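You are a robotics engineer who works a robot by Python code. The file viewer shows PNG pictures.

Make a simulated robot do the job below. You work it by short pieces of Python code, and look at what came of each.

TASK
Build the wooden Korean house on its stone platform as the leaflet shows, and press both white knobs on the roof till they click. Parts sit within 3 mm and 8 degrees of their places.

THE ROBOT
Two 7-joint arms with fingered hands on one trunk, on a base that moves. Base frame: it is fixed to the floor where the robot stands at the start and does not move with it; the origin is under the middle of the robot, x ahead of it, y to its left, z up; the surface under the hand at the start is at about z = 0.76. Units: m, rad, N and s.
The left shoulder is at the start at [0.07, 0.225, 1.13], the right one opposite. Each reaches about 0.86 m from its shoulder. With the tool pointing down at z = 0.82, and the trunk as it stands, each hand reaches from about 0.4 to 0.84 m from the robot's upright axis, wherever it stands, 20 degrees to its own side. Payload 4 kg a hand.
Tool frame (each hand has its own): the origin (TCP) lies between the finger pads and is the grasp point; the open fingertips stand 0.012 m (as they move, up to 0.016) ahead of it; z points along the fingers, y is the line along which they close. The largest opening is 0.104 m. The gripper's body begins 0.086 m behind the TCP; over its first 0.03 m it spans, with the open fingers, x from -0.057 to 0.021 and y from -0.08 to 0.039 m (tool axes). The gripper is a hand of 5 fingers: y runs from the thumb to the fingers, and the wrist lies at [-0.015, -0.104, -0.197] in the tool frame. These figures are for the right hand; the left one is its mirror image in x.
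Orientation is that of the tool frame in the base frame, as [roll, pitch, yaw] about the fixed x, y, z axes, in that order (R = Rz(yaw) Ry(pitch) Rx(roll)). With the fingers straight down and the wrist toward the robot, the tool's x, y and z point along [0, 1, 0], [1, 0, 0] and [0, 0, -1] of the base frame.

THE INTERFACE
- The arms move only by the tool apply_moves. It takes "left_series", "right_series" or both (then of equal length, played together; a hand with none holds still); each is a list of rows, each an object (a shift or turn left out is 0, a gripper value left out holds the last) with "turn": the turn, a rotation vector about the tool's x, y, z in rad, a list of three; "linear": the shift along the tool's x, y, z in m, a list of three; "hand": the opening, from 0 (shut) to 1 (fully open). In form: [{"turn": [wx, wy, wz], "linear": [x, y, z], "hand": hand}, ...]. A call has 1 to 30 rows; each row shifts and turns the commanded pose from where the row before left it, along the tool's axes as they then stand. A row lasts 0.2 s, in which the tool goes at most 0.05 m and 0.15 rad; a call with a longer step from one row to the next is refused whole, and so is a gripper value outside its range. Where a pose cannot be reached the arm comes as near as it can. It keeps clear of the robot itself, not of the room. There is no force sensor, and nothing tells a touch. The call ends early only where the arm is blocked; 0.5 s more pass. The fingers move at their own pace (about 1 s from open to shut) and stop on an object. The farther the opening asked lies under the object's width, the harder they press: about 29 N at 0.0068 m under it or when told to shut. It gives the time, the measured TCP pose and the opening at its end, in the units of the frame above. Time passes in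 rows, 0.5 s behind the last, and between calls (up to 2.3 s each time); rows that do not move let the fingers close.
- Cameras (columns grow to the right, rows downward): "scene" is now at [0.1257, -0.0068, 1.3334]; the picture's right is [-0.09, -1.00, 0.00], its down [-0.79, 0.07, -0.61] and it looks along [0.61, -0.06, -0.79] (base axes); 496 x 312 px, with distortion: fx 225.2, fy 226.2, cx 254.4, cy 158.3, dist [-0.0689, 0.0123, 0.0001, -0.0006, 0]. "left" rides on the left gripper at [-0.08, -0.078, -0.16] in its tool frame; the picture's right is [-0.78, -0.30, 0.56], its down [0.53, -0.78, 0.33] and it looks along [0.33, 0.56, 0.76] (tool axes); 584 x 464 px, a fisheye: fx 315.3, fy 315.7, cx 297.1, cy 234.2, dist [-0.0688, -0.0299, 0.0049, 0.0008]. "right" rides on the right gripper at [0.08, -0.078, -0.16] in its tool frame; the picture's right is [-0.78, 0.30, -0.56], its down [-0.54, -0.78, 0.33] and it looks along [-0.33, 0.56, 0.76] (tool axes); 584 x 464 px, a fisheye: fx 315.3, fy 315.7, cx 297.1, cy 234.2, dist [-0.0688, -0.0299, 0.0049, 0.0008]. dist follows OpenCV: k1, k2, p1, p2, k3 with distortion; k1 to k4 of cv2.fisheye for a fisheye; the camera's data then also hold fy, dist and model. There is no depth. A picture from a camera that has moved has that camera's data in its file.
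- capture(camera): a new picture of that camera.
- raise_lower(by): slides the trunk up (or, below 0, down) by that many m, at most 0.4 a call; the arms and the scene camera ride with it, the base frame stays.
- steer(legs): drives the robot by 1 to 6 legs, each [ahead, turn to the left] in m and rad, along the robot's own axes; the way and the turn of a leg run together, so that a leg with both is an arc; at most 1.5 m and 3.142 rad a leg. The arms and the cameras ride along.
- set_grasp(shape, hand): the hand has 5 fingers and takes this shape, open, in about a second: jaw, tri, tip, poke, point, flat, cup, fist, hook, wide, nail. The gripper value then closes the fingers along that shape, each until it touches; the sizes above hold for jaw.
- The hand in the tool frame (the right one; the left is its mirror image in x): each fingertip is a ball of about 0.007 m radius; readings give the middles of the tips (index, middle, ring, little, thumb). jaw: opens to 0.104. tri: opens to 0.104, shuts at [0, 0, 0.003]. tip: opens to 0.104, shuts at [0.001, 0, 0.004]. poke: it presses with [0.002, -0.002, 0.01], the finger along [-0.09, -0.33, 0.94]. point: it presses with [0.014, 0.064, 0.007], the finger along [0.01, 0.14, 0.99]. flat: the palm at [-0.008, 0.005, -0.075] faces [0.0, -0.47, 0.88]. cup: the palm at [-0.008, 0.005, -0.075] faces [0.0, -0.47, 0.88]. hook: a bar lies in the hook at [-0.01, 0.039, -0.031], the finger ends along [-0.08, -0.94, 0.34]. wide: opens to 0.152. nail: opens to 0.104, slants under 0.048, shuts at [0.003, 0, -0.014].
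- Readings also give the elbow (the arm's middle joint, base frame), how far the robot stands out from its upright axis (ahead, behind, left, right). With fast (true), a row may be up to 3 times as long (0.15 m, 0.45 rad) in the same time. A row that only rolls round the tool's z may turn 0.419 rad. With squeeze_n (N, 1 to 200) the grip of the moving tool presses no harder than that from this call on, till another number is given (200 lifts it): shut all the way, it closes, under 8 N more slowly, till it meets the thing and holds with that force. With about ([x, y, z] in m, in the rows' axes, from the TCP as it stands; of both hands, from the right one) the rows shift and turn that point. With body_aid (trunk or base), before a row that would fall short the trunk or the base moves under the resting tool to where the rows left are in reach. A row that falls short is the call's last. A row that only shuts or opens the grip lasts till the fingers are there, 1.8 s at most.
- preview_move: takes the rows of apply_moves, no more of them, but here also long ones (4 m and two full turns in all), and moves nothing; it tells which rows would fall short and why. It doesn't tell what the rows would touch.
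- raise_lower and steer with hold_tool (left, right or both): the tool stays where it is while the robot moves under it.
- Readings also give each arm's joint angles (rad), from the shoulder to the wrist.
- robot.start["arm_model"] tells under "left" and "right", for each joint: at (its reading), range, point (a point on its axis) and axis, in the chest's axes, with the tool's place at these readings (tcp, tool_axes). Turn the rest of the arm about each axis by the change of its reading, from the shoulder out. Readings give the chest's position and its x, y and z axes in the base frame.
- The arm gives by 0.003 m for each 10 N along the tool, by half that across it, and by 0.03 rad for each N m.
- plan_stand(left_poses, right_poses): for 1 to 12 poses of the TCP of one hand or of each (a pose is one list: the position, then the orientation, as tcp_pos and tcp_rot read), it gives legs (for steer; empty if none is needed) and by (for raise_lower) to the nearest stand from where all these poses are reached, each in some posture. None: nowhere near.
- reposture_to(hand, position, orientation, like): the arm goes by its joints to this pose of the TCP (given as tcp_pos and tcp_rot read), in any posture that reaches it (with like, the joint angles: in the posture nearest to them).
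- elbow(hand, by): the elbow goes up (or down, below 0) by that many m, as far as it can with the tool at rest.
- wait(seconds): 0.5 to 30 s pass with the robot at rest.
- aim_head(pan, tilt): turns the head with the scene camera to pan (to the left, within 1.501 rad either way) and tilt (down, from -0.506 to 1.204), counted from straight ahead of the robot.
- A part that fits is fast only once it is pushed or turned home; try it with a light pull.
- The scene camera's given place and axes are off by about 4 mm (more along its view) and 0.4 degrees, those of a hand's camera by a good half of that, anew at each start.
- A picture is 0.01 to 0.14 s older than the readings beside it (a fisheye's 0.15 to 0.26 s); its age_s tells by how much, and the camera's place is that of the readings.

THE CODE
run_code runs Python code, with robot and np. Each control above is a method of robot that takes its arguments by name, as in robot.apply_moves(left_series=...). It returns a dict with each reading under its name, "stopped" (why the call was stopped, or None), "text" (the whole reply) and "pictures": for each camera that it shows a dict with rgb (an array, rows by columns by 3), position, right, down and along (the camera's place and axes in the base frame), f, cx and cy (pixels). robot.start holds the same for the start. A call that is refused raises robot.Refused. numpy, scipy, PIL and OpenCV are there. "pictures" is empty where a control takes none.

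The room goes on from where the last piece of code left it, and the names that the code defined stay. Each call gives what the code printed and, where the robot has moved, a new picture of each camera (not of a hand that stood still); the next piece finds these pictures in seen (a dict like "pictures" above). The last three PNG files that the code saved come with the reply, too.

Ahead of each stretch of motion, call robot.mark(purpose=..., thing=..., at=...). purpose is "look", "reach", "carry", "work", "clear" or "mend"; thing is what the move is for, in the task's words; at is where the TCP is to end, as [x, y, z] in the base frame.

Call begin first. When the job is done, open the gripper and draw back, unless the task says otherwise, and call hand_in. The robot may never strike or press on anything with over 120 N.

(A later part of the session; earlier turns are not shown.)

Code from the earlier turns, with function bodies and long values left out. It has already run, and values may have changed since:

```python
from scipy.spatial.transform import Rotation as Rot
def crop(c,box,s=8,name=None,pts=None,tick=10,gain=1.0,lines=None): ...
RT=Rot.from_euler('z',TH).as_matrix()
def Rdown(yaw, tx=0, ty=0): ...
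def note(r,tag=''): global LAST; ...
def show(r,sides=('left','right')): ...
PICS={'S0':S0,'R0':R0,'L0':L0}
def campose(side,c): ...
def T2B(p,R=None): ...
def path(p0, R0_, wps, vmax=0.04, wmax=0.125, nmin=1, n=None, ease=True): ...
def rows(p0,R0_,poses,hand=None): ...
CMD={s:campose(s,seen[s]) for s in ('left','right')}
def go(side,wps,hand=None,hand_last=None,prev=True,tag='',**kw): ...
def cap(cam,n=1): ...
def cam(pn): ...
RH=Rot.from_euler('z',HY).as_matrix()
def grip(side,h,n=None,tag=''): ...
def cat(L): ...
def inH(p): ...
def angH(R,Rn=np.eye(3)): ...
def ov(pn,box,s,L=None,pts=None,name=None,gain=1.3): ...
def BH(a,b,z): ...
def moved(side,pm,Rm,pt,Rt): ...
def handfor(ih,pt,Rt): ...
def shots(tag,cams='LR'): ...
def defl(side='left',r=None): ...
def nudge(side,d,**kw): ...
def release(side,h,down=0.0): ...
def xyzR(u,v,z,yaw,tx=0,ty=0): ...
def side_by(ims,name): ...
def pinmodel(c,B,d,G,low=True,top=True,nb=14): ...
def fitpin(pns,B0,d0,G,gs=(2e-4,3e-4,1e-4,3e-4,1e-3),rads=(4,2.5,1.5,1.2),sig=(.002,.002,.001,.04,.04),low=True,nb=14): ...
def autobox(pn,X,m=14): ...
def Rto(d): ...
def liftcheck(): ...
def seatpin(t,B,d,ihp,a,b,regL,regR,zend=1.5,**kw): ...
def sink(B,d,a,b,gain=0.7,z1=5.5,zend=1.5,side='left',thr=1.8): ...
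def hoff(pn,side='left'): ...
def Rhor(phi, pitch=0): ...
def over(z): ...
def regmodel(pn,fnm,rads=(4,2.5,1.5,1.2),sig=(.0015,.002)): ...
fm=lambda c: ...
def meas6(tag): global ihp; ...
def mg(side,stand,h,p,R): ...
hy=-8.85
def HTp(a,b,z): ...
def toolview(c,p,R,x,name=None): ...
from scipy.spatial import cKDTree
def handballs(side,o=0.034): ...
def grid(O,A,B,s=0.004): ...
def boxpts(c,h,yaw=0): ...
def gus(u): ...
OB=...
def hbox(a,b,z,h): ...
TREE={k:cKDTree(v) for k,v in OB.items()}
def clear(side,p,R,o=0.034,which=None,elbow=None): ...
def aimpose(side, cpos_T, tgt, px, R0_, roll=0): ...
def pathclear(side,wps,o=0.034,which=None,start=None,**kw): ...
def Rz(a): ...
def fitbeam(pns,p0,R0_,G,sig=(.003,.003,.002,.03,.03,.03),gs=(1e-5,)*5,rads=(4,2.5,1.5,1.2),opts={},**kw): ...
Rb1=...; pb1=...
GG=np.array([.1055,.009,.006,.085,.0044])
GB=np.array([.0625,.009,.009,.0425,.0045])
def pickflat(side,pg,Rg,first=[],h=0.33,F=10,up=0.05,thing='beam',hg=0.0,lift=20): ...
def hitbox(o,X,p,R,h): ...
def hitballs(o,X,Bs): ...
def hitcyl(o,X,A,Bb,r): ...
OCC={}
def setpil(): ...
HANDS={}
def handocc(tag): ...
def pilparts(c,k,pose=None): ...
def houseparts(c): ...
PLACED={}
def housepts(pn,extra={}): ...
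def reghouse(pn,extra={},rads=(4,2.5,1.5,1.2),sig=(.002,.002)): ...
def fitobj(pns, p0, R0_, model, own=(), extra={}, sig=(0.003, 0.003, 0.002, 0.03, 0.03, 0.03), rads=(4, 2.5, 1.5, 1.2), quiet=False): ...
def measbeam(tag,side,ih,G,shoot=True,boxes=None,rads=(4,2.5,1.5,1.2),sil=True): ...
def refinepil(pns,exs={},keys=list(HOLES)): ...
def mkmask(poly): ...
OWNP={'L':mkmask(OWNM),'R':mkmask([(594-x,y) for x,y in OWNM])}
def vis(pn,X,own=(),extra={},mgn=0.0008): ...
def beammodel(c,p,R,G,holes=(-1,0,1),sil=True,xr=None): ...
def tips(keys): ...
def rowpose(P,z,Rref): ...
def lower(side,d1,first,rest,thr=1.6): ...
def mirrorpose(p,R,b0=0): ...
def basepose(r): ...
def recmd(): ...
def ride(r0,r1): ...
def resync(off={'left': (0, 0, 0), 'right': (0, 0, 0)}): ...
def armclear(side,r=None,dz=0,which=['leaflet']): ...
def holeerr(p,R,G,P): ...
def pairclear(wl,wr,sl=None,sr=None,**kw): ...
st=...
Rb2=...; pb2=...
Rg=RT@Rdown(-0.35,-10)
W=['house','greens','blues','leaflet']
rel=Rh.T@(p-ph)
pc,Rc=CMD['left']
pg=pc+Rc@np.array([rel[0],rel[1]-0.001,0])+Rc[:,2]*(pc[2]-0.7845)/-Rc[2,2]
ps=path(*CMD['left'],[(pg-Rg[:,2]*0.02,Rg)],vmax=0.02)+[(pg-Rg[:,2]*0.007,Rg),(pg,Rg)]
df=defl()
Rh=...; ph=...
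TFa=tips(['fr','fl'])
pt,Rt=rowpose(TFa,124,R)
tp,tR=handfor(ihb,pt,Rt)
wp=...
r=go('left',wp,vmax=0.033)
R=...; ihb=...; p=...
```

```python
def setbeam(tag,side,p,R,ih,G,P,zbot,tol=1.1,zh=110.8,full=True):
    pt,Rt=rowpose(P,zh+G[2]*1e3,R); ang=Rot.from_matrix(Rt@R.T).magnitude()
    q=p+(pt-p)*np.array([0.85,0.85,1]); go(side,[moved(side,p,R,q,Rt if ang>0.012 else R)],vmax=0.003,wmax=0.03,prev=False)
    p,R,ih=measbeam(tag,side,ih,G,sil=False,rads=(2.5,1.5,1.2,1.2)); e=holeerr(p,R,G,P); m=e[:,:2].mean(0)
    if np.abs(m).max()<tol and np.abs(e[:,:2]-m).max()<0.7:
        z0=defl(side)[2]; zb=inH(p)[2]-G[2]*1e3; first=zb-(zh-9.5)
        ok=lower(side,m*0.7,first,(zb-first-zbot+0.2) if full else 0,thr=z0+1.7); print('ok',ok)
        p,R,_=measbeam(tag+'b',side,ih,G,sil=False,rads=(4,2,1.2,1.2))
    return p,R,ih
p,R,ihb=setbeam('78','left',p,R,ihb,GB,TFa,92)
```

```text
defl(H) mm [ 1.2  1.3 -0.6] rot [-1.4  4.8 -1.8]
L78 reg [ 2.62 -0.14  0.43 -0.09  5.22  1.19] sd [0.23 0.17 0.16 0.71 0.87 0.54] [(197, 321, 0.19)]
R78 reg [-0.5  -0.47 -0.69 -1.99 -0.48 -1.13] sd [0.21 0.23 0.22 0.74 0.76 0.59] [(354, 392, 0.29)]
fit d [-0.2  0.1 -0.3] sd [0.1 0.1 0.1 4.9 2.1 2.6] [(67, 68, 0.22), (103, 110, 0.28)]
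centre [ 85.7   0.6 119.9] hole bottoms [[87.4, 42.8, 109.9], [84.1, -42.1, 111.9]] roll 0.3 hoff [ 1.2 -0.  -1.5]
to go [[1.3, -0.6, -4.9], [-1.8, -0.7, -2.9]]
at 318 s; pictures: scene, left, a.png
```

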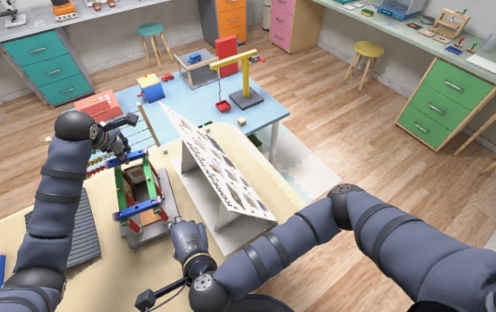

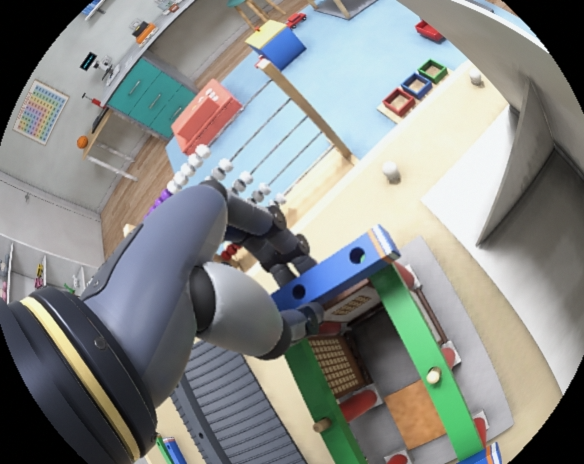

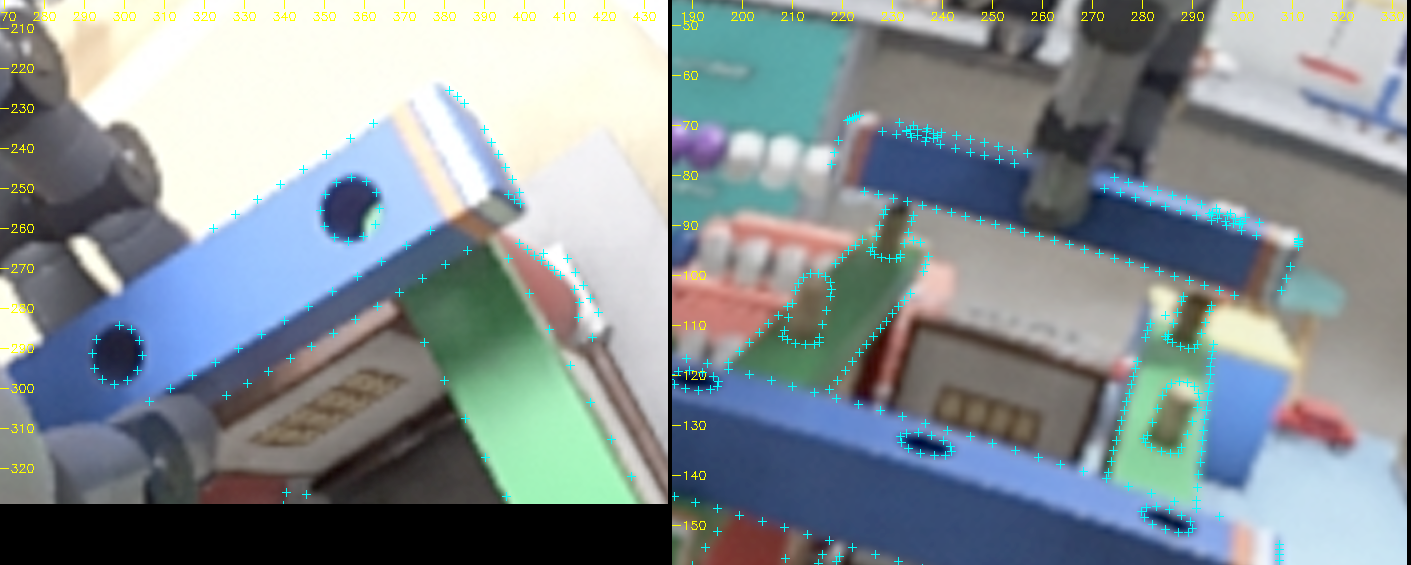

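```python
print(LAST['left_fingertips'])
p,R,ihb=setbeam('79','left',p,R,ihb,GB,TFa,92); print(LAST['left_fingertips'])
```

```text
[[-0.0083, 0.0147, 0.0022], [0.0078, 0.0148, 0.0036], [0.0238, -0.0049, -0.0643], [0.0358, -0.0052, -0.07], [0.0, -0.0138, 0.0028]]
defl(H) mm [ 0.   0.6 -0.8] rot [-3.2  2.4 -1.4]
L79 reg [ 3.11 -0.7   0.09 -0.72  6.41 -0.68] sd [0.26 0.18 0.16 0.72 0.92 0.57] [(195, 324, 0.2)]
R79 reg [-0.35 -0.51 -0.76 -2.1  -0.51 -0.89] sd [0.22 0.24 0.22 0.75 0.77 0.61] [(354, 392, 0.29)]
fit d [ 0.   0.1 -0.1] sd [0.1 0.1 0.1 4.7 2.2 2.5] [(68, 69, 0.22), (101, 110, 0.32)]
centre [ 84.9  -0.8 119.9] hole bottoms [[85.0, 41.7, 111.0], [84.9, -43.3, 110.9]] roll 0.1 hoff [ 0.5 -0.6 -1.2]
to go [[0.6, 0.6, -3.9], [0.6, 0.4, -4.0]]
defl(H) mm [ 0.   0.6 -0.8] rot [-3.2  2.4 -1.4]
defl(H) mm [ 1.6  0.9 -1.1] rot [-3.2  2.4 -1.4]
defl(H) mm [ 0.4 -0.1 -0.1] rot [-3.2  2.4 -1.4]
ok True
defl(H) mm [ 0.4 -0.  -0.1] rot [-3.2  2.4 -1.4]
L79b reg [ 1.27 -1.71  0.07 -0.21  6.15  0.39] sd [0.22 0.16 0.15 0.74 0.88 0.58] [(174, 325, 0.19)]
R79b reg [ 0.2  -0.91 -0.72 -1.72  0.03  0.95] sd [0.23 0.25 0.23 0.76 0.85 0.72] [(309, 345, 0.3)]
fit d [-0.  -0.3 -0.2] sd [0.1 0.1 0.1 4.6 2.5 2.6] [(68, 69, 0.18), (92, 105, 0.36)]
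centre [ 85.5  -0.9 100.6] hole bottoms [[84.6, 41.6, 91.8], [86.3, -43.4, 91.4]] roll -0.2 hoff [ 0.7 -0.9 -1.2]
[[-0.0083, 0.0147, 0.0022], [0.0077, 0.0142, 0.0047], [0.0238, -0.0049, -0.0643], [0.0358, -0.0052, -0.07], [-0.0005, -0.0146, 0.0031]]
at 322 s; pictures: scene, left, a.png
```

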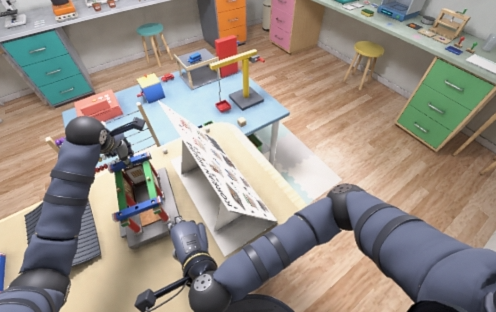

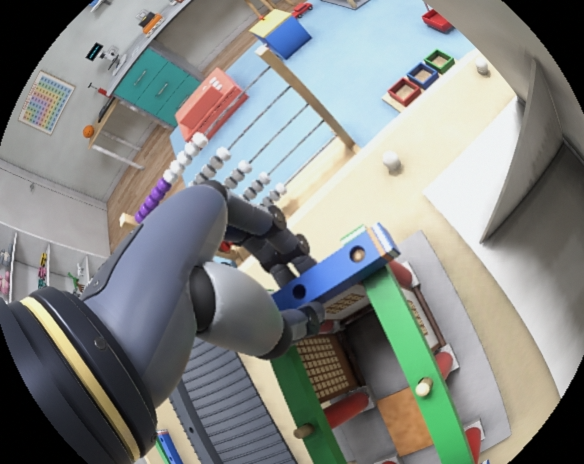

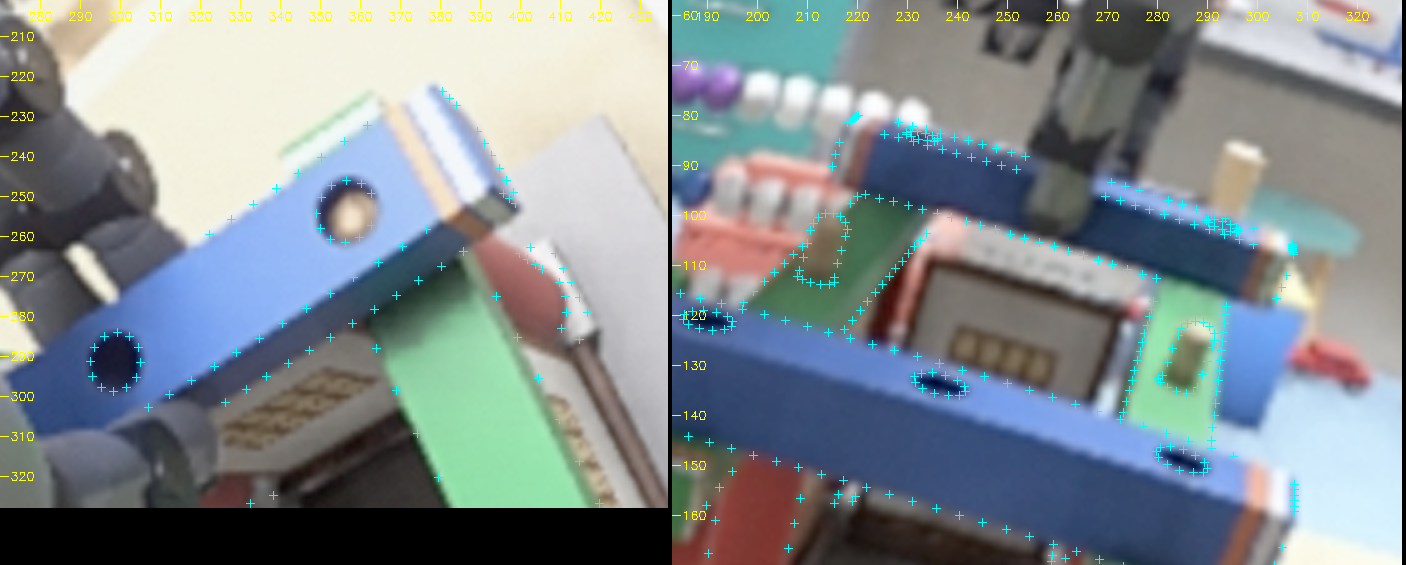

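```python
PLACED['bf']=(BH(85.4,-0.4,100.8),RH@Rz(90),GB); OCC['bf']=('box',)+PLACED['bf'][:2]+(GB[:3],)
OB['blues']=np.vstack([hbox(a,0,101,(9,63,9)) for a in (-85,85)]); TREE['blues']=cKDTree(OB['blues'])
p,R=CMD['left']; robot.mark(purpose='clear',thing='blue cross beam',at=list(map(float,p+[0,0,0.04])))
release('left',0.30); go('left',[(p+[0,0,0.03],R)],vmax=0.02,prev=False)
Rg=RT@Rdown(86.7); pg=T2B([0.723,0.0205,0.7825])
robot.mark(purpose='reach',thing='blue cross beam',at=list(map(float,pg)))
wp=[xyzR(0.76,-0.33,0.975,10,-3),xyzR(0.73,-0.10,0.93,60),(pg+[0,-0.005,0.085],Rg),(pg+[0,0,0.05],Rg)]
print(pathclear('left',wp,0.03,['house','blues','roof0','posts']))
r=go('left',wp)
if r:
    show(r,('left',)); shots('80'); HANDS['80']=LAST; defl()
    p,R,X=fitobj(['L80'],pb1,Rb1,lambda c,p,R:beammodel(c,p,R,GB,sil=False),sig=(.004,.004,.0003,.002,.002,.03),rads=(6,4,2,1.2))
    pg1,Rg1,X1=fitobj(['L80'],T2B([0.6987,0.0607,0.7738]),RT@Rz(2.3),lambda c,p,R:beammodel(c,p,R,GG,sil=False),sig=(.004,.004,.0003,.002,.002,.03),rads=(6,4,2,1.2))
    ph,Rh=campose('left',PICS['L80']); rel=Rh.T@(p-ph); print(RT.T@p,angH(R)[2]+hy,rel,'g1',RT.T@pg1,angH(Rg1)[2]+hy,Rh.T@(pg1-ph)); pb1,Rb1=p,R
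    ov('L80',(220,170,470,380),5,pts=np.vstack([X['L80'],X1['L80']]),name='a.png')
```

```text
{'house': (28, (9, 22, 4), 0.02), 'blues': (19, (-8, 22, 4), 0.0)}
left [0.6701, 0.2752, 0.8308] T [0.7241 0.0218 0.8308] [-3.139, -0.005, -2.845] 0.0315 q [0.005, 0.607, 0.627, 1.395, -0.147, -1.623, 1.309] elb [ 0.398 -0.127  0.989]
t 328.8 [0.2665, -0.3804, -0.145] [0.2689, -0.3816, 1.252]
defl(H) mm [ 1.1  1.7 -1.1] rot [-3.   4.7 -7.3]
fit d [ 1.3 -0.4 -0.7] sd [0.1 0.1 0.3 1.9 1.9 2.2] [(83, 90, 0.18)]
fit d [-1.2  0.9  0.1] sd [0.1 0.1 0.2 2.  2.  1.8] [(69, 73, 0.16)]
[0.72384945 0.02262115 0.77642662] -3.3099999999999996 [0.00091358 0.00076965 0.05337255] g1 [0.69763086 0.06180366 0.773858  ] 2.2200000000000006 [0.02961826 0.03816585 0.05598917]
at 329 s; pictures: scene, left, a.png
```

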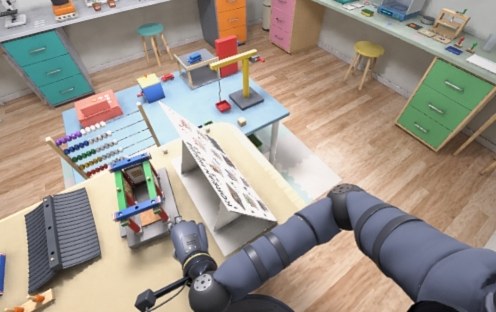

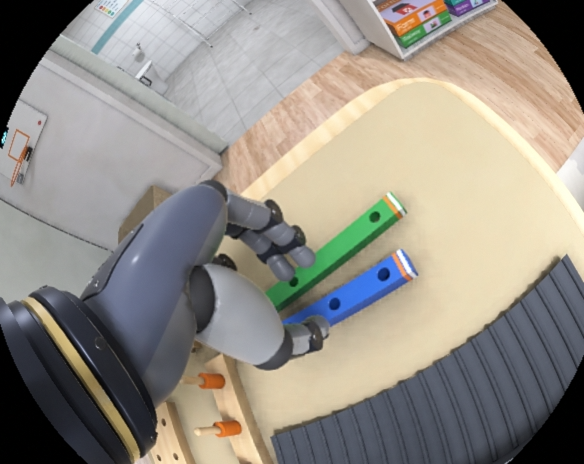

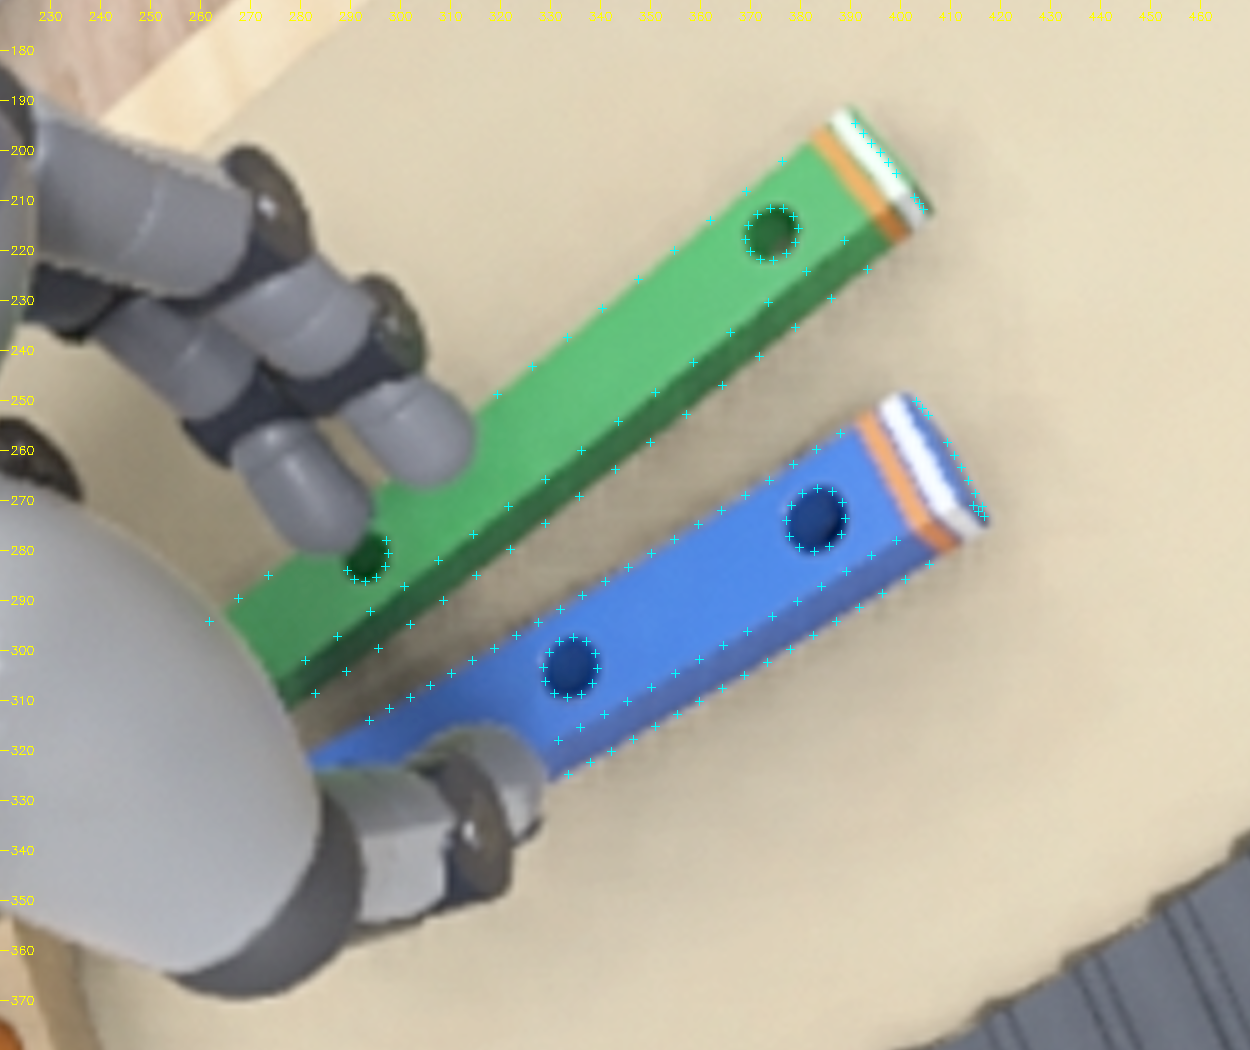

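```python
pc,Rc=CMD['left']; pg=pc+Rc@np.array([0.0005,-0.0018,0.0492])
ps=path(*CMD['left'],[(pg+[0,0,0.02],Rg)],vmax=0.02)+[(pg+[0,0,0.012],Rg),(pg+[0,0,0.005],Rg),(pg,Rg)]
r=note(robot.apply_moves(left_series=rows(*CMD['left'],ps))); CMD['left']=ps[-1]; df=defl()
if df[2]<1.6 and not r['stopped']:
    grip('left',0.05,10); defl()
    robot.mark(purpose='carry',thing='blue cross beam',at=list(map(float,BH(0,0,105))))
    nudge('left',[0,0,24],vmax=0.012); shots('81'); HANDS['81']=LAST; print(LAST['left_opening'],LAST['left_fingertips'])
    ph,Rh=campose('left',PICS['L81']); ft=np.array(LAST['left_fingertips']); yc=(ft[0,1]+ft[1,1])/4+ft[4,1]/2
    p,R,X=fitobj(['L81'],ph+Rh@np.array([0,yc+0.001,0.005]),Rb1,lambda c,p,R:beammodel(c,p,R,GB,sil=False),rads=(6,4,2,1.2),sig=(.003,.003,.001,.05,.01,.04))
    ihb=(Rh.T@(p-ph),Rh.T@R); print(ihb[0],np.degrees(Rot.from_matrix(ihb[1]@np.diag([-1,1,-1])).as_rotvec()))
    ov('L81',(220,180,470,380),4,pts=X['L81'],name='a.png')
```

```text
defl(H) mm [ 1.9 -0.4  1.4] rot [-2.1  5.8 -6.3]
open 0.0125 [[-0.0092, 0.0122, 0.004], [0.0077, 0.0126, 0.0035], [0.0251, -0.0067, -0.0618], [0.0361, -0.0064, -0.0673], [0.0003, -0.0147, 0.0033]]
defl(H) mm [ 1.4  0.  -0.9] rot [-5.3  7.5 -4.3]
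0.0125 [[-0.0092, 0.0122, 0.004], [0.0077, 0.0126, 0.0035], [0.0252, -0.0046, -0.0664], [0.0372, -0.0051, -0.0698], [0.0003, -0.0147, 0.0033]]
fit d [-1.1 -0.2 -0.2] sd [0.1 0.2 0.3 5.3 6.  3.7] [(65, 69, 0.16)]
[ 0.00109399 -0.00023944  0.00523189] [-0.96670537  0.7518078   1.5602437 ]
at 334 s; pictures: scene, left, a.png
```

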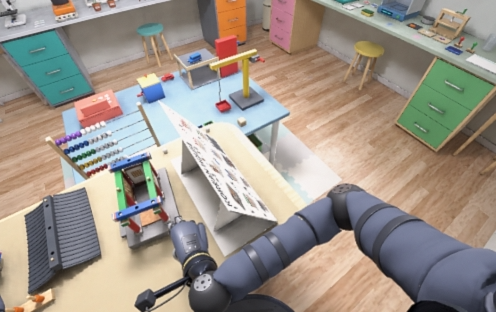

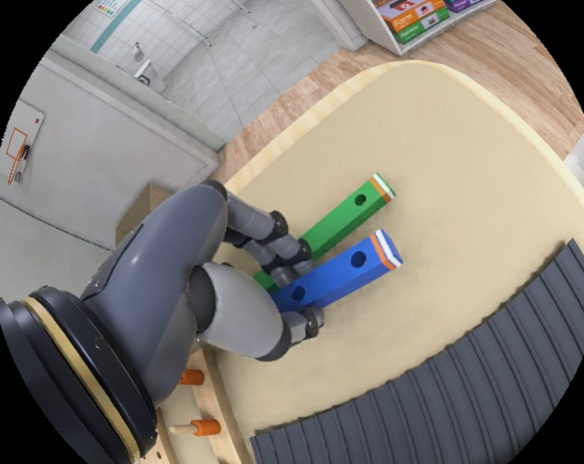

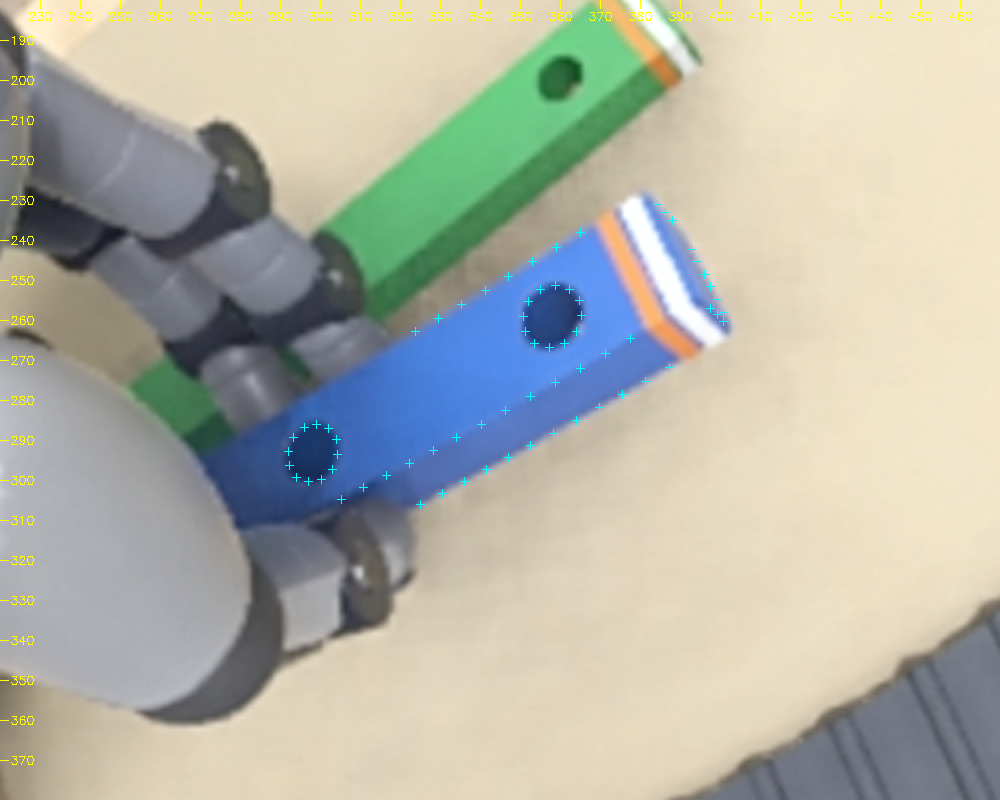

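```python
TM=tips(['mr','ml']); pt,Rt=rowpose(TM,124,RH@Rz(-90)); tp,tR=handfor(ihb,pt,Rt)
wp=[xyzR(0.72,0.0,0.87,80),xyzR(0.71,-0.16,0.95,40),xyzR(0.70,-0.34,0.975,2),(tp+[0,0,0.024]+RH@np.array([0,0.008,0]),tR),(tp,tR)]
print(pathclear('left',wp,0.017,['house','blues','roof0','posts','leaflet']))
r=go('left',wp,vmax=0.04)
if r:
    show(r,('left',))
    p,R,ihb=measbeam('82','left',ihb,GB,sil=False,rads=(4,2.5,1.5,1.2)); e=holeerr(p,R,GB,TM)
```

```text
{'roof0': (57, (0, -16, 3), 0.0), 'house': (29, (-8, 16, 4), 0.98), 'blues': (52, (-8, 22, -8), 0.98)}
left [0.7984, -0.1553, 0.9376] T [ 0.6927 -0.4263  0.9376] [-3.122, 0.015, 1.799] 0.0132 q [0.211, 0.545, -0.152, 2.129, 0.243, -1.695, 0.698] elb [ 0.439 -0.182  0.975]
t 337.7 [0.2665, -0.3804, -0.145] [0.2687, -0.3815, 1.2519]
defl(H) mm [0.9 1.1 0.3] rot [-4.2  2.4 -5.1]
L82 reg [ 2.66  1.04  0.94 -0.31  6.08  1.53] sd [0.2  0.18 0.13 0.81 0.8  0.48] [(290, 296, 0.24)]
R82 reg [-0.23 -1.18 -0.78 -1.96 -1.08  0.94] sd [0.25 0.26 0.24 0.77 0.89 0.77] [(300, 330, 0.29)]
fit d [-0.1 -0.4  1. ] sd [0.1 0.1 0.1 4.5 1.9 2.5] [(69, 69, 0.15), (95, 106, 0.29)]
centre [  1.4  -1.2 124.3] hole bottoms [[0.7, 41.1, 114.4], [1.3, -43.8, 116.3]] roll -2.5 hoff [ 1.  -0.4 -0.7]
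to go [[-0.7, 0.9, -9.3], [-0.2, 1.2, -7.4]]
at 338 s; pictures: scene, left, a.png
```

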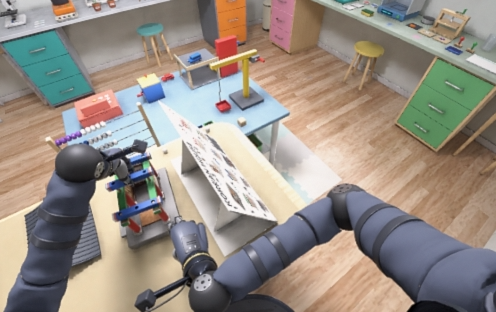

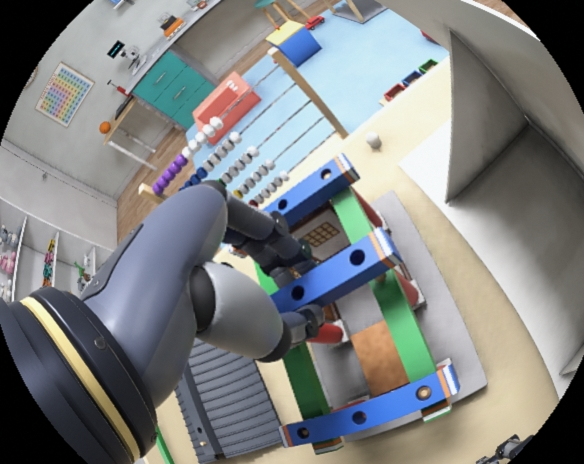

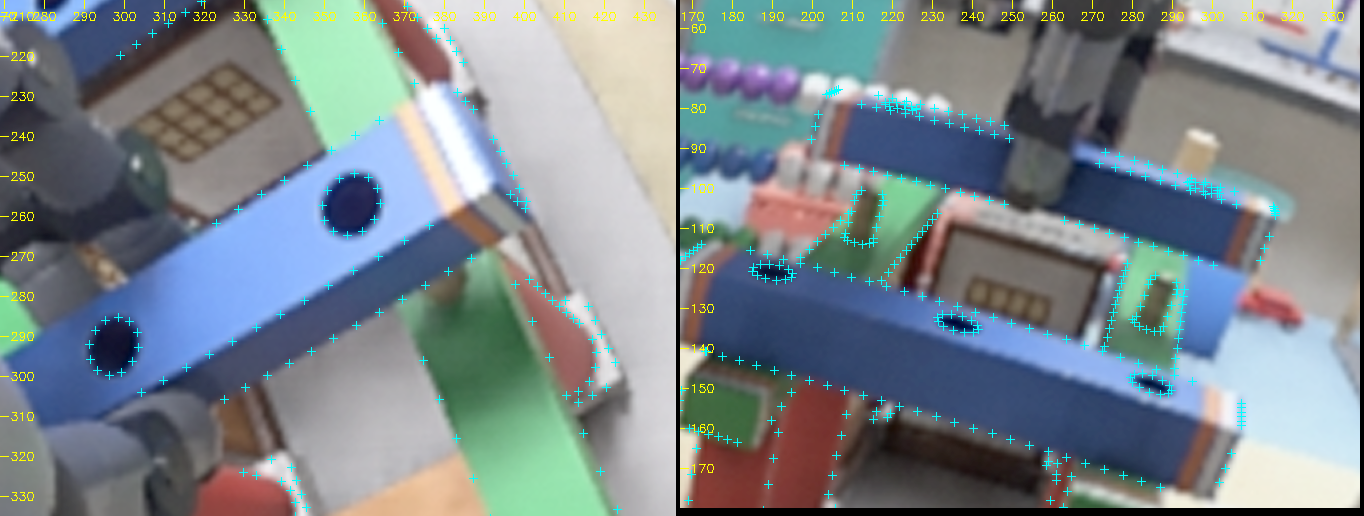

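```python
p,R,ihb=setbeam('83','left',p,R,ihb,GB,TM,92)
```

```text
defl(H) mm [1.2 1.  0.3] rot [-5.3  5.3 -3.7]
L83 reg [1.87 0.56 1.18 0.18 5.24 1.68] sd [0.16 0.15 0.13 0.73 0.74 0.44] [(284, 292, 0.19)]
R83 reg [-0.01 -0.9  -0.77 -1.66 -0.33  0.29] sd [0.26 0.27 0.24 0.79 0.91 0.81] [(276, 315, 0.31)]
fit d [-0.1 -0.1  0. ] sd [0.1 0.1 0.1 5.1 2.  2.7] [(68, 69, 0.19), (102, 106, 0.33)]
centre [  0.5  -0.2 119.8] hole bottoms [[0.5, 42.2, 110.6], [0.4, -42.8, 111.0]] roll -0.3 hoff [ 0.9 -0.1 -0.7]
to go [[0.2, -0.2, -4.0], [-0.0, 0.1, -3.6]]
defl(H) mm [1.2 1.  0.3] rot [-5.3  5.3 -3.7]
defl(H) mm [1.2 0.7 0.6] rot [-6.3  5.3 -3.7]
defl(H) mm [-0.5  1.   0.5] rot [-6.3  3.3 -3.7]
ok True
defl(H) mm [-0.9  0.9  0.2] rot [-5.3  5.3 -3.7]
L83b reg [ 2.42 -2.25  0.77  4.27  7.86  4.45] sd [0.17 0.14 0.14 0.74 0.81 0.5 ] [(287, 294, 0.3)]
R83b reg [ 0.34 -1.38 -0.47 -0.29  1.15 -0.35] sd [0.21 0.26 0.2  0.77 0.66 0.74] [(282, 316, 0.29)]
fit d [ 0.3  0.8 -0.7] sd [0.1 0.1 0.1 4.7 2.1 2.7] [(66, 69, 0.15), (88, 97, 0.22)]
centre [ -0.2  -0.3 100.6] hole bottoms [[0.2, 42.2, 91.6], [-0.7, -42.8, 91.5]] roll 0.0 hoff [-0.2 -0.9 -0.3]
at 342 s; pictures: scene, left, a.png
```

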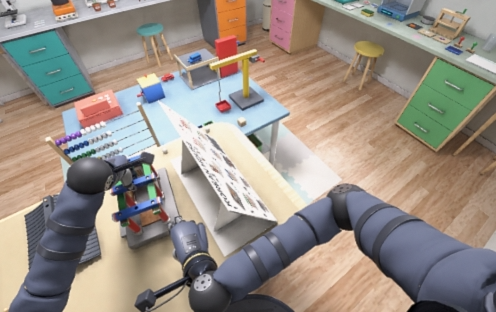

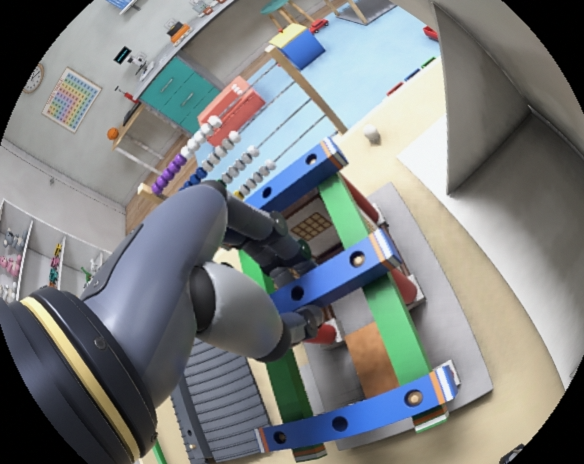

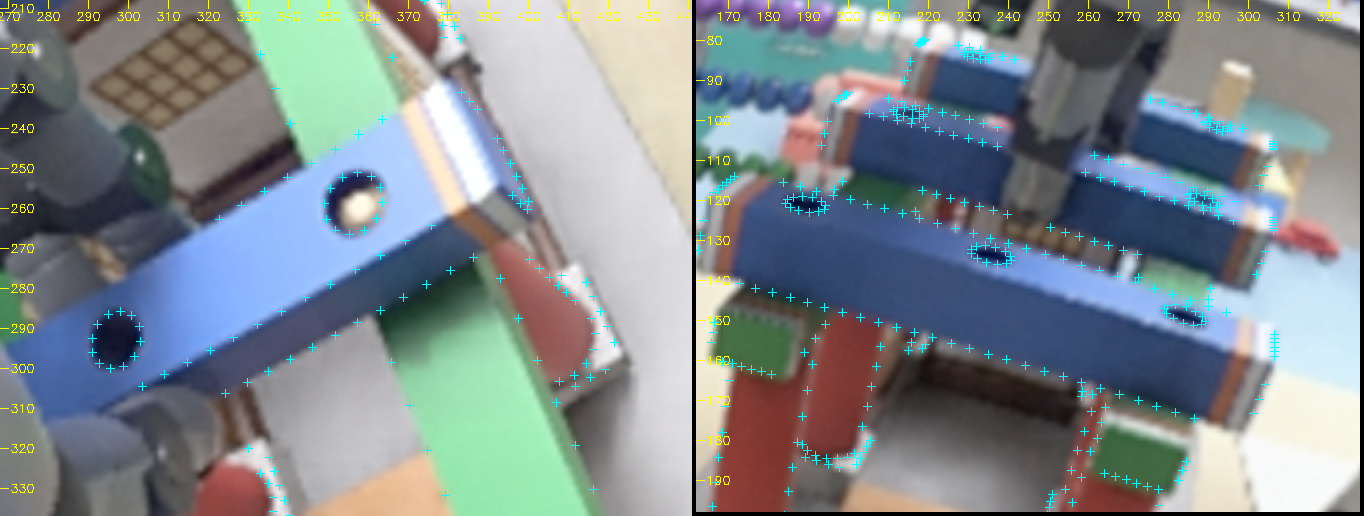

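```python
PLACED['bm']=(BH(0.2,-0.3,100.8),RH@Rz(90),GB); OCC['bm']=('box',)+PLACED['bm'][:2]+(GB[:3],)
OB['blues']=np.vstack([hbox(a,0,101,(9,63,9)) for a in (-85,0,85)]); TREE['blues']=cKDTree(OB['blues'])
KG=[0.008,0.022,0.004,0.024,0.012]; ez=np.array([0,0,1.]); KP={}
ims=[]
for k,v,pns in (('l',0.0136,['L54','R64','R68']),('m',-0.0365,['L54','L80','L81','R64','R68']),('r',-0.0861,['L54','L80','L81','L49','R64','R68'])):
    Bk=T2B([0.584,v,0.781]); KP[k]=Bk
for pn,k in (('L80','r'),('L81','r'),('L80','m'),('L54','m'),('L49','r')):
    c=cam(pn); ims.append(crop(c,autobox(pn,[KP[k],KP[k]+ez*0.047],14),7,pts=cat(pinmodel(c,KP[k],ez,KG,low=False,nb=5))[0]))
side_by(ims[:3],'a.png'); side_by(ims[3:],'b.png')
OB['posts']=np.vstack([np.vstack([boxpts((0.584,v,0.792),(.007,.007,.011)),boxpts((0.584,v,0.815),(.0035,.0035,.012))]) for v in (-0.0865,-0.0365)]); TREE['posts']=cKDTree(OB['posts'])
for yaw in (0,-30,-45,-60,-90):
    print(yaw,clear('left',[0.584,0.0136,0.798],Rdown(yaw),0.03,['posts','roof0','g1']),clear('left',[0.584,-0.086,0.798],Rdown(yaw),0.03,['roof0']),[mg('left',st,1.252,[0.584,v,z],Rdown(yaw)) for v in (0.0136,-0.086) for z in (0.798,0.88)],[mg('left',st,1.252,HTp(a,0,145),Rdown(yaw+hy)) for a in (-85,0,85)])
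```

```text
0 {'posts': (31, (-8, 22, 4)), 'roof0': (57, (-8, 22, 4)), 'g1': (21, (9, 22, 4))} {'roof0': (15, (-8, 28, -8))} [0.66, 0.64, 0.55, 0.36] [0.08, 0.36, 0.67]
-30 {'posts': (18, (-8, 28, -8)), 'roof0': (52, (-8, 22, 4)), 'g1': (32, (9, 22, 4))} {'roof0': (15, (9, 28, -8))} [0.65, 0.56, 0.64, 0.54] [0.12, 0.41, 0.74]
-45 {'posts': (12, (-8, 28, -8)), 'roof0': (52, (-8, 28, -8)), 'g1': (27, (0, -22, 3))} {'roof0': (15, (9, 28, -8))} [0.58, 0.49, 0.62, 0.55] [0.19, 0.49, 0.82]
-60 {'posts': (4, (-8, 39, -33)), 'roof0': (53, (9, 28, -8)), 'g1': (22, (0, -22, 3))} {'roof0': (18, (9, 28, -8))} [0.55, 0.44, 0.57, 0.5] [0.27, 0.58, 0.93]
-90 {'posts': (1, (-8, 39, -33)), 'roof0': (53, (9, 22, 4)), 'g1': (14, (0, -22, 3))} {'roof0': (30, (9, 28, -8))} [0.48, 0.38, 0.53, 0.49] [0.46, 0.8, 0.88]
at 342 s; pictures: a.png, b.png
```

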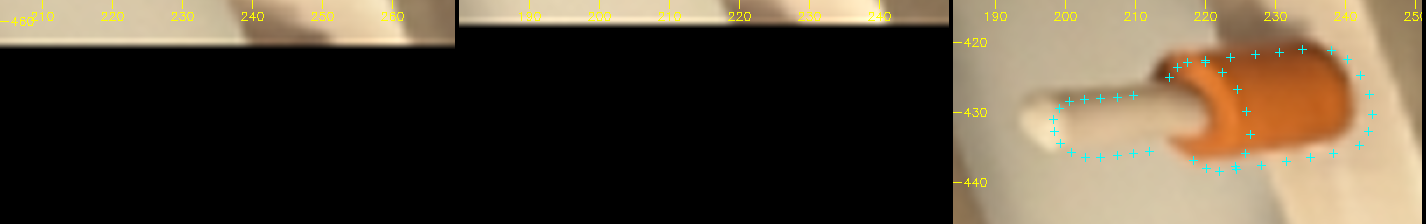

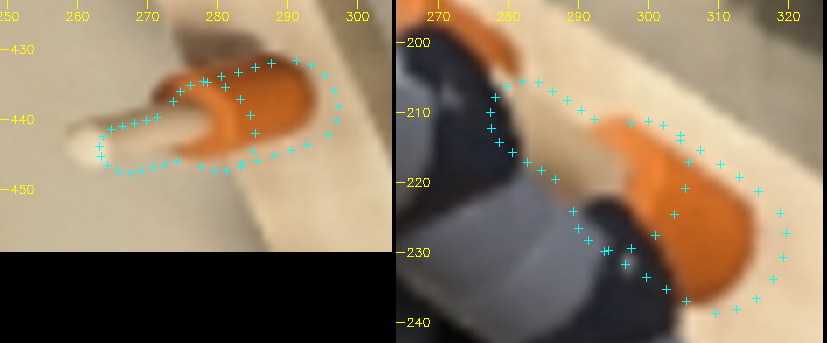

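```python
p,R=CMD['left']; robot.mark(purpose='clear',thing='blue cross beam',at=list(map(float,p+[0,0,0.04])))
release('left',0.30); go('left',[(p+[0,0,0.03],R)],vmax=0.02,prev=False)
shots('84'); HANDS['84']=LAST
robot.mark(purpose='reach',thing='orange post',at=list(map(float,T2B([0.584,0.0136,0.80]))))
Rk=RT@Rdown(-30)
wp=[xyzR(0.67,-0.33,0.965,-12),xyzR(0.60,-0.07,0.93,-25),(T2B([0.582,0.014,0.885]),Rk)]
print(pathclear('left',wp,0.03,['house','blues','roof0','posts']))
r=go('left',wp)
if r:
    shots('85'); HANDS['85']=LAST; defl()
    for pn in ('L84','R84'): reghouse(pn)
    for k in ('bn','bm','bf'):
        p,R,X=fitobj(['L84','R84'],*PLACED[k][:2],lambda c,p,R:beammodel(c,p,R,GB,sil=False),own=(k,),rads=(2,1.5,1.2,1.2),sig=(.001,.001,.001,.01,.01,.01)); print(k,inH(p),angH(R,Rz(90))); PLACED[k]=(p,R,GB); OCC[k]=('box',p,R,GB[:3])
    c=cam('L85'); crop(c,(290,200,500,380),5,pts=np.vstack([cat(pinmodel(c,KP[k],ez,KG,low=False,nb=5))[0] for k in KP]),name='a.png')
```

```text
{'house': (27, (9, 22, 4), 0.04), 'blues': (19, (9, 22, 4), 0.0), 'posts': (55, (-8, 22, 4), 0.98)}
defl(H) mm [0.4 1.5 0.5] rot [-5.2  0.3 -6.7]
L84 reg [ 2.4  -0.29  1.1  -1.73  8.93  1.09] sd [0.16 0.16 0.13 0.75 0.73 0.46] [(361, 384, 0.23)]
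R84 reg [ 0.13 -0.85 -0.44 -1.7   0.94 -0.45] sd [0.19 0.25 0.19 0.7  0.57 0.74] [(393, 437, 0.28)]
fit d [ 0.2 -0.2 -0. ] sd [0.1 0.1 0.  5.  1.4 1. ] [(105, 106, 0.19), (119, 132, 0.2)]
bn [-84.2  -0.5 101. ] [ 0.03 -0.59 -0.42]
fit d [-0.1 -0.1 -0.3] sd [0.1 0.1 0.1 4.4 2.1 2.5] [(77, 87, 0.08), (113, 122, 0.29)]
bm [ 1.000e-01 -4.000e-01  1.005e+02] [-0.03  0.03 -0.04]
fit d [ 0.6 -0.1 -0.3] sd [0.1 0.1 0.1 5.6 2.9 4.1] [(81, 83, 0.19), (86, 94, 0.33)]
bf [ 86.   -0.5 100.5] [0.58 0.31 1.21]
at 349 s; pictures: scene, left, a.png
```

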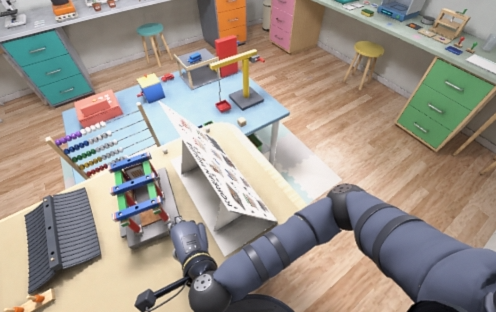

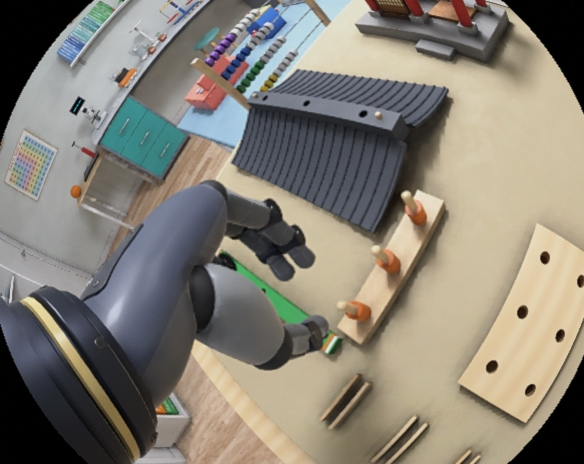

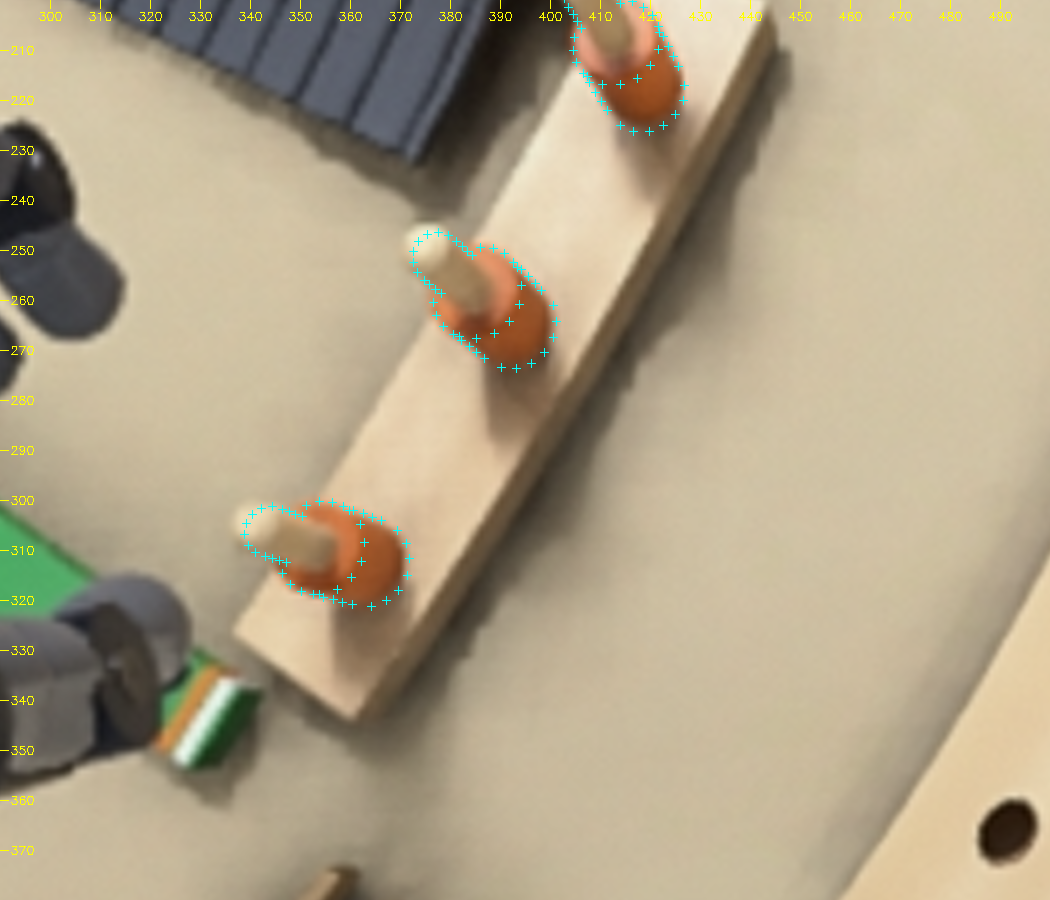

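```python
for pn in ('L80','L54','L81','L85'): PICS[pn]['mask']=None
Bk,dk,KG=fitpin(['L85','L80','L54','L81'],KP['m']+[0,0,0.002],ez,[0.0077,0.022,0.004,0.026,0.012],gs=(4e-4,2e-3,1e-4,3e-3,1e-3),sig=(.002,.002,.002,.005,.005),low=False,nb=5); print(RT.T@Bk,KG)
KP['m']=Bk
for k in 'lr':
    KP[k],_,g=fitpin(['L85'],np.r_[KP[k][:2],Bk[2]],ez,KG,gs=(1e-4,)*5,sig=(.002,.002,.0002,.005,.005),low=False,nb=5); print(k,RT.T@KP[k])
B_,_,g=fitpin(['L85'],KP['m'],ez,KG,gs=(1e-4,)*5,sig=(.002,.002,.0002,.005,.005),low=False,nb=5); print(RT.T@B_); KP['m']=B_
side_by([crop(cam(pn),autobox(pn,[Bk,Bk+ez*0.047],14),7,pts=cat(pinmodel(cam(pn),Bk,dk,KG,low=False,nb=5))[0]) for pn in ('L85','L80','L54')],'a.png')
ph,Rh=campose('left',PICS['L85']); print('hand-cmd',RT.T@(ph-CMD['left'][0]),'rel',Rh.T@(KP['l']-ph))
```

```text
fit [-2.6  1.4 -1.5  0.3 -0.8  7.7 21.6  4.  27.  12. ] sd [0.2 0.1 0.2 2.8 4.5] [(17, 45, 0.4), (41, 45, 0.35), (42, 45, 0.37), (43, 45, 0.17)]
[ 0.58202795 -0.03425608  0.78145694] [0.0076929  0.02159083 0.00400356 0.02697103 0.012     ]
fit [ 0.4  0.5  0.  -0.7 -0.3  7.8 21.6  4.  27.  12. ] sd [0.2 0.1 0.2 3.6 4.4] [(42, 45, 0.18)]
l [0.58459519 0.0139482  0.78146797]
fit [ 1.1 -0.5  0.   0.9 -2.2  7.8 21.6  4.  27.  12. ] sd [0.2 0.1 0.2 3.4 4.4] [(43, 45, 0.2)]
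r [ 0.58484259 -0.08695027  0.78148146]
fit [ 3.3 -1.1  0.   1.9 -1.   7.8 21.6  4.  27.  12. ] sd [0.2 0.1 0.2 3.4 4.2] [(42, 45, 0.16)]
[ 0.5847456  -0.03646593  0.78149139]
hand-cmd [ 0.00054255 -0.00040951  0.00012786] rel [0.00204636 0.00150466 0.10364971]
at 349 s; pictures: a.png
```

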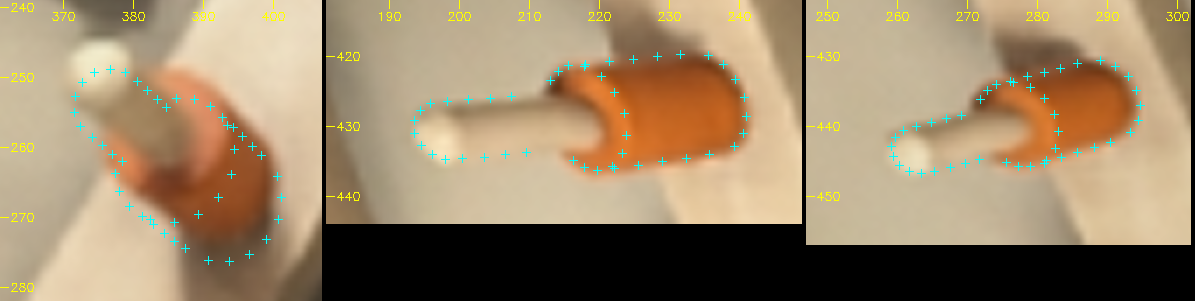

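```python
KG=np.array([0.0079,0.022,0.004,0.0272,0.012])
def pickpost(pg,Rg,first=[],F=4,hg=0.045,h=0.28):
    robot.mark(purpose='reach',thing='orange post',at=list(map(float,pg)))
    ps=path(*CMD['left'],first+[(pg+[0,0,0.052],Rg),(pg+[0,0,0.02],Rg)],vmax=0.035)+[(pg+[0,0,0.006],Rg),(pg,Rg)]
    rw=rows(*CMD['left'],ps,h); pv=robot.preview_move(left_series=rw)
    if 'every row is in reach' not in pv['text']: print(pv['text']); return None
    r=note(robot.apply_moves(left_series=rw)); CMD['left']=ps[-1]; d=defl()
    if r['stopped'] or np.abs(d).max()>3.5: return None
    grip('left',hg,F); r=nudge('left',[0,0,24],vmax=0.012); print('lifted',r['left_opening'],r['left_fingertips'][:2],r['left_fingertips'][4]); return r
pc,Rc=CMD['left']; pgk=pc+Rc@np.array([0.0018,0.001,0.087]); KOFF=pgk-KP['l']; print(RT.T@KOFF)
r=pickpost(pgk,Rk)
if r:
    shots('86'); HANDS['86']=LAST; ph,Rh=campose('left',PICS['L86']); PICS['L86']['mask']=OWNP['L']*0
    ov('L86',(240,220,400,360),7,pts=cat(pinmodel(cam('L86'),ph+Rh@np.array([0,0.0005,0.0165]),ez,KG,nb=5))[0],name='a.png')
```

```text
[-0.00082917  0.00111065  0.01653203]
defl(H) mm [ 0.9  1.1 -2.3] rot [-5.2  0.3 -6.7]
open 0.014 [[-0.0085, 0.0123, 0.0039], [0.0094, 0.012, 0.003], [0.0248, -0.007, -0.0582], [0.0357, -0.0075, -0.0647], [-0.0003, -0.0141, 0.0022]]
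lifted 0.0103 [[-0.0085, 0.0123, 0.0039], [0.0083, 0.0114, 0.0023]] [-0.0008, -0.0129, 0.0036]
at 354 s; pictures: scene, left, a.png
```

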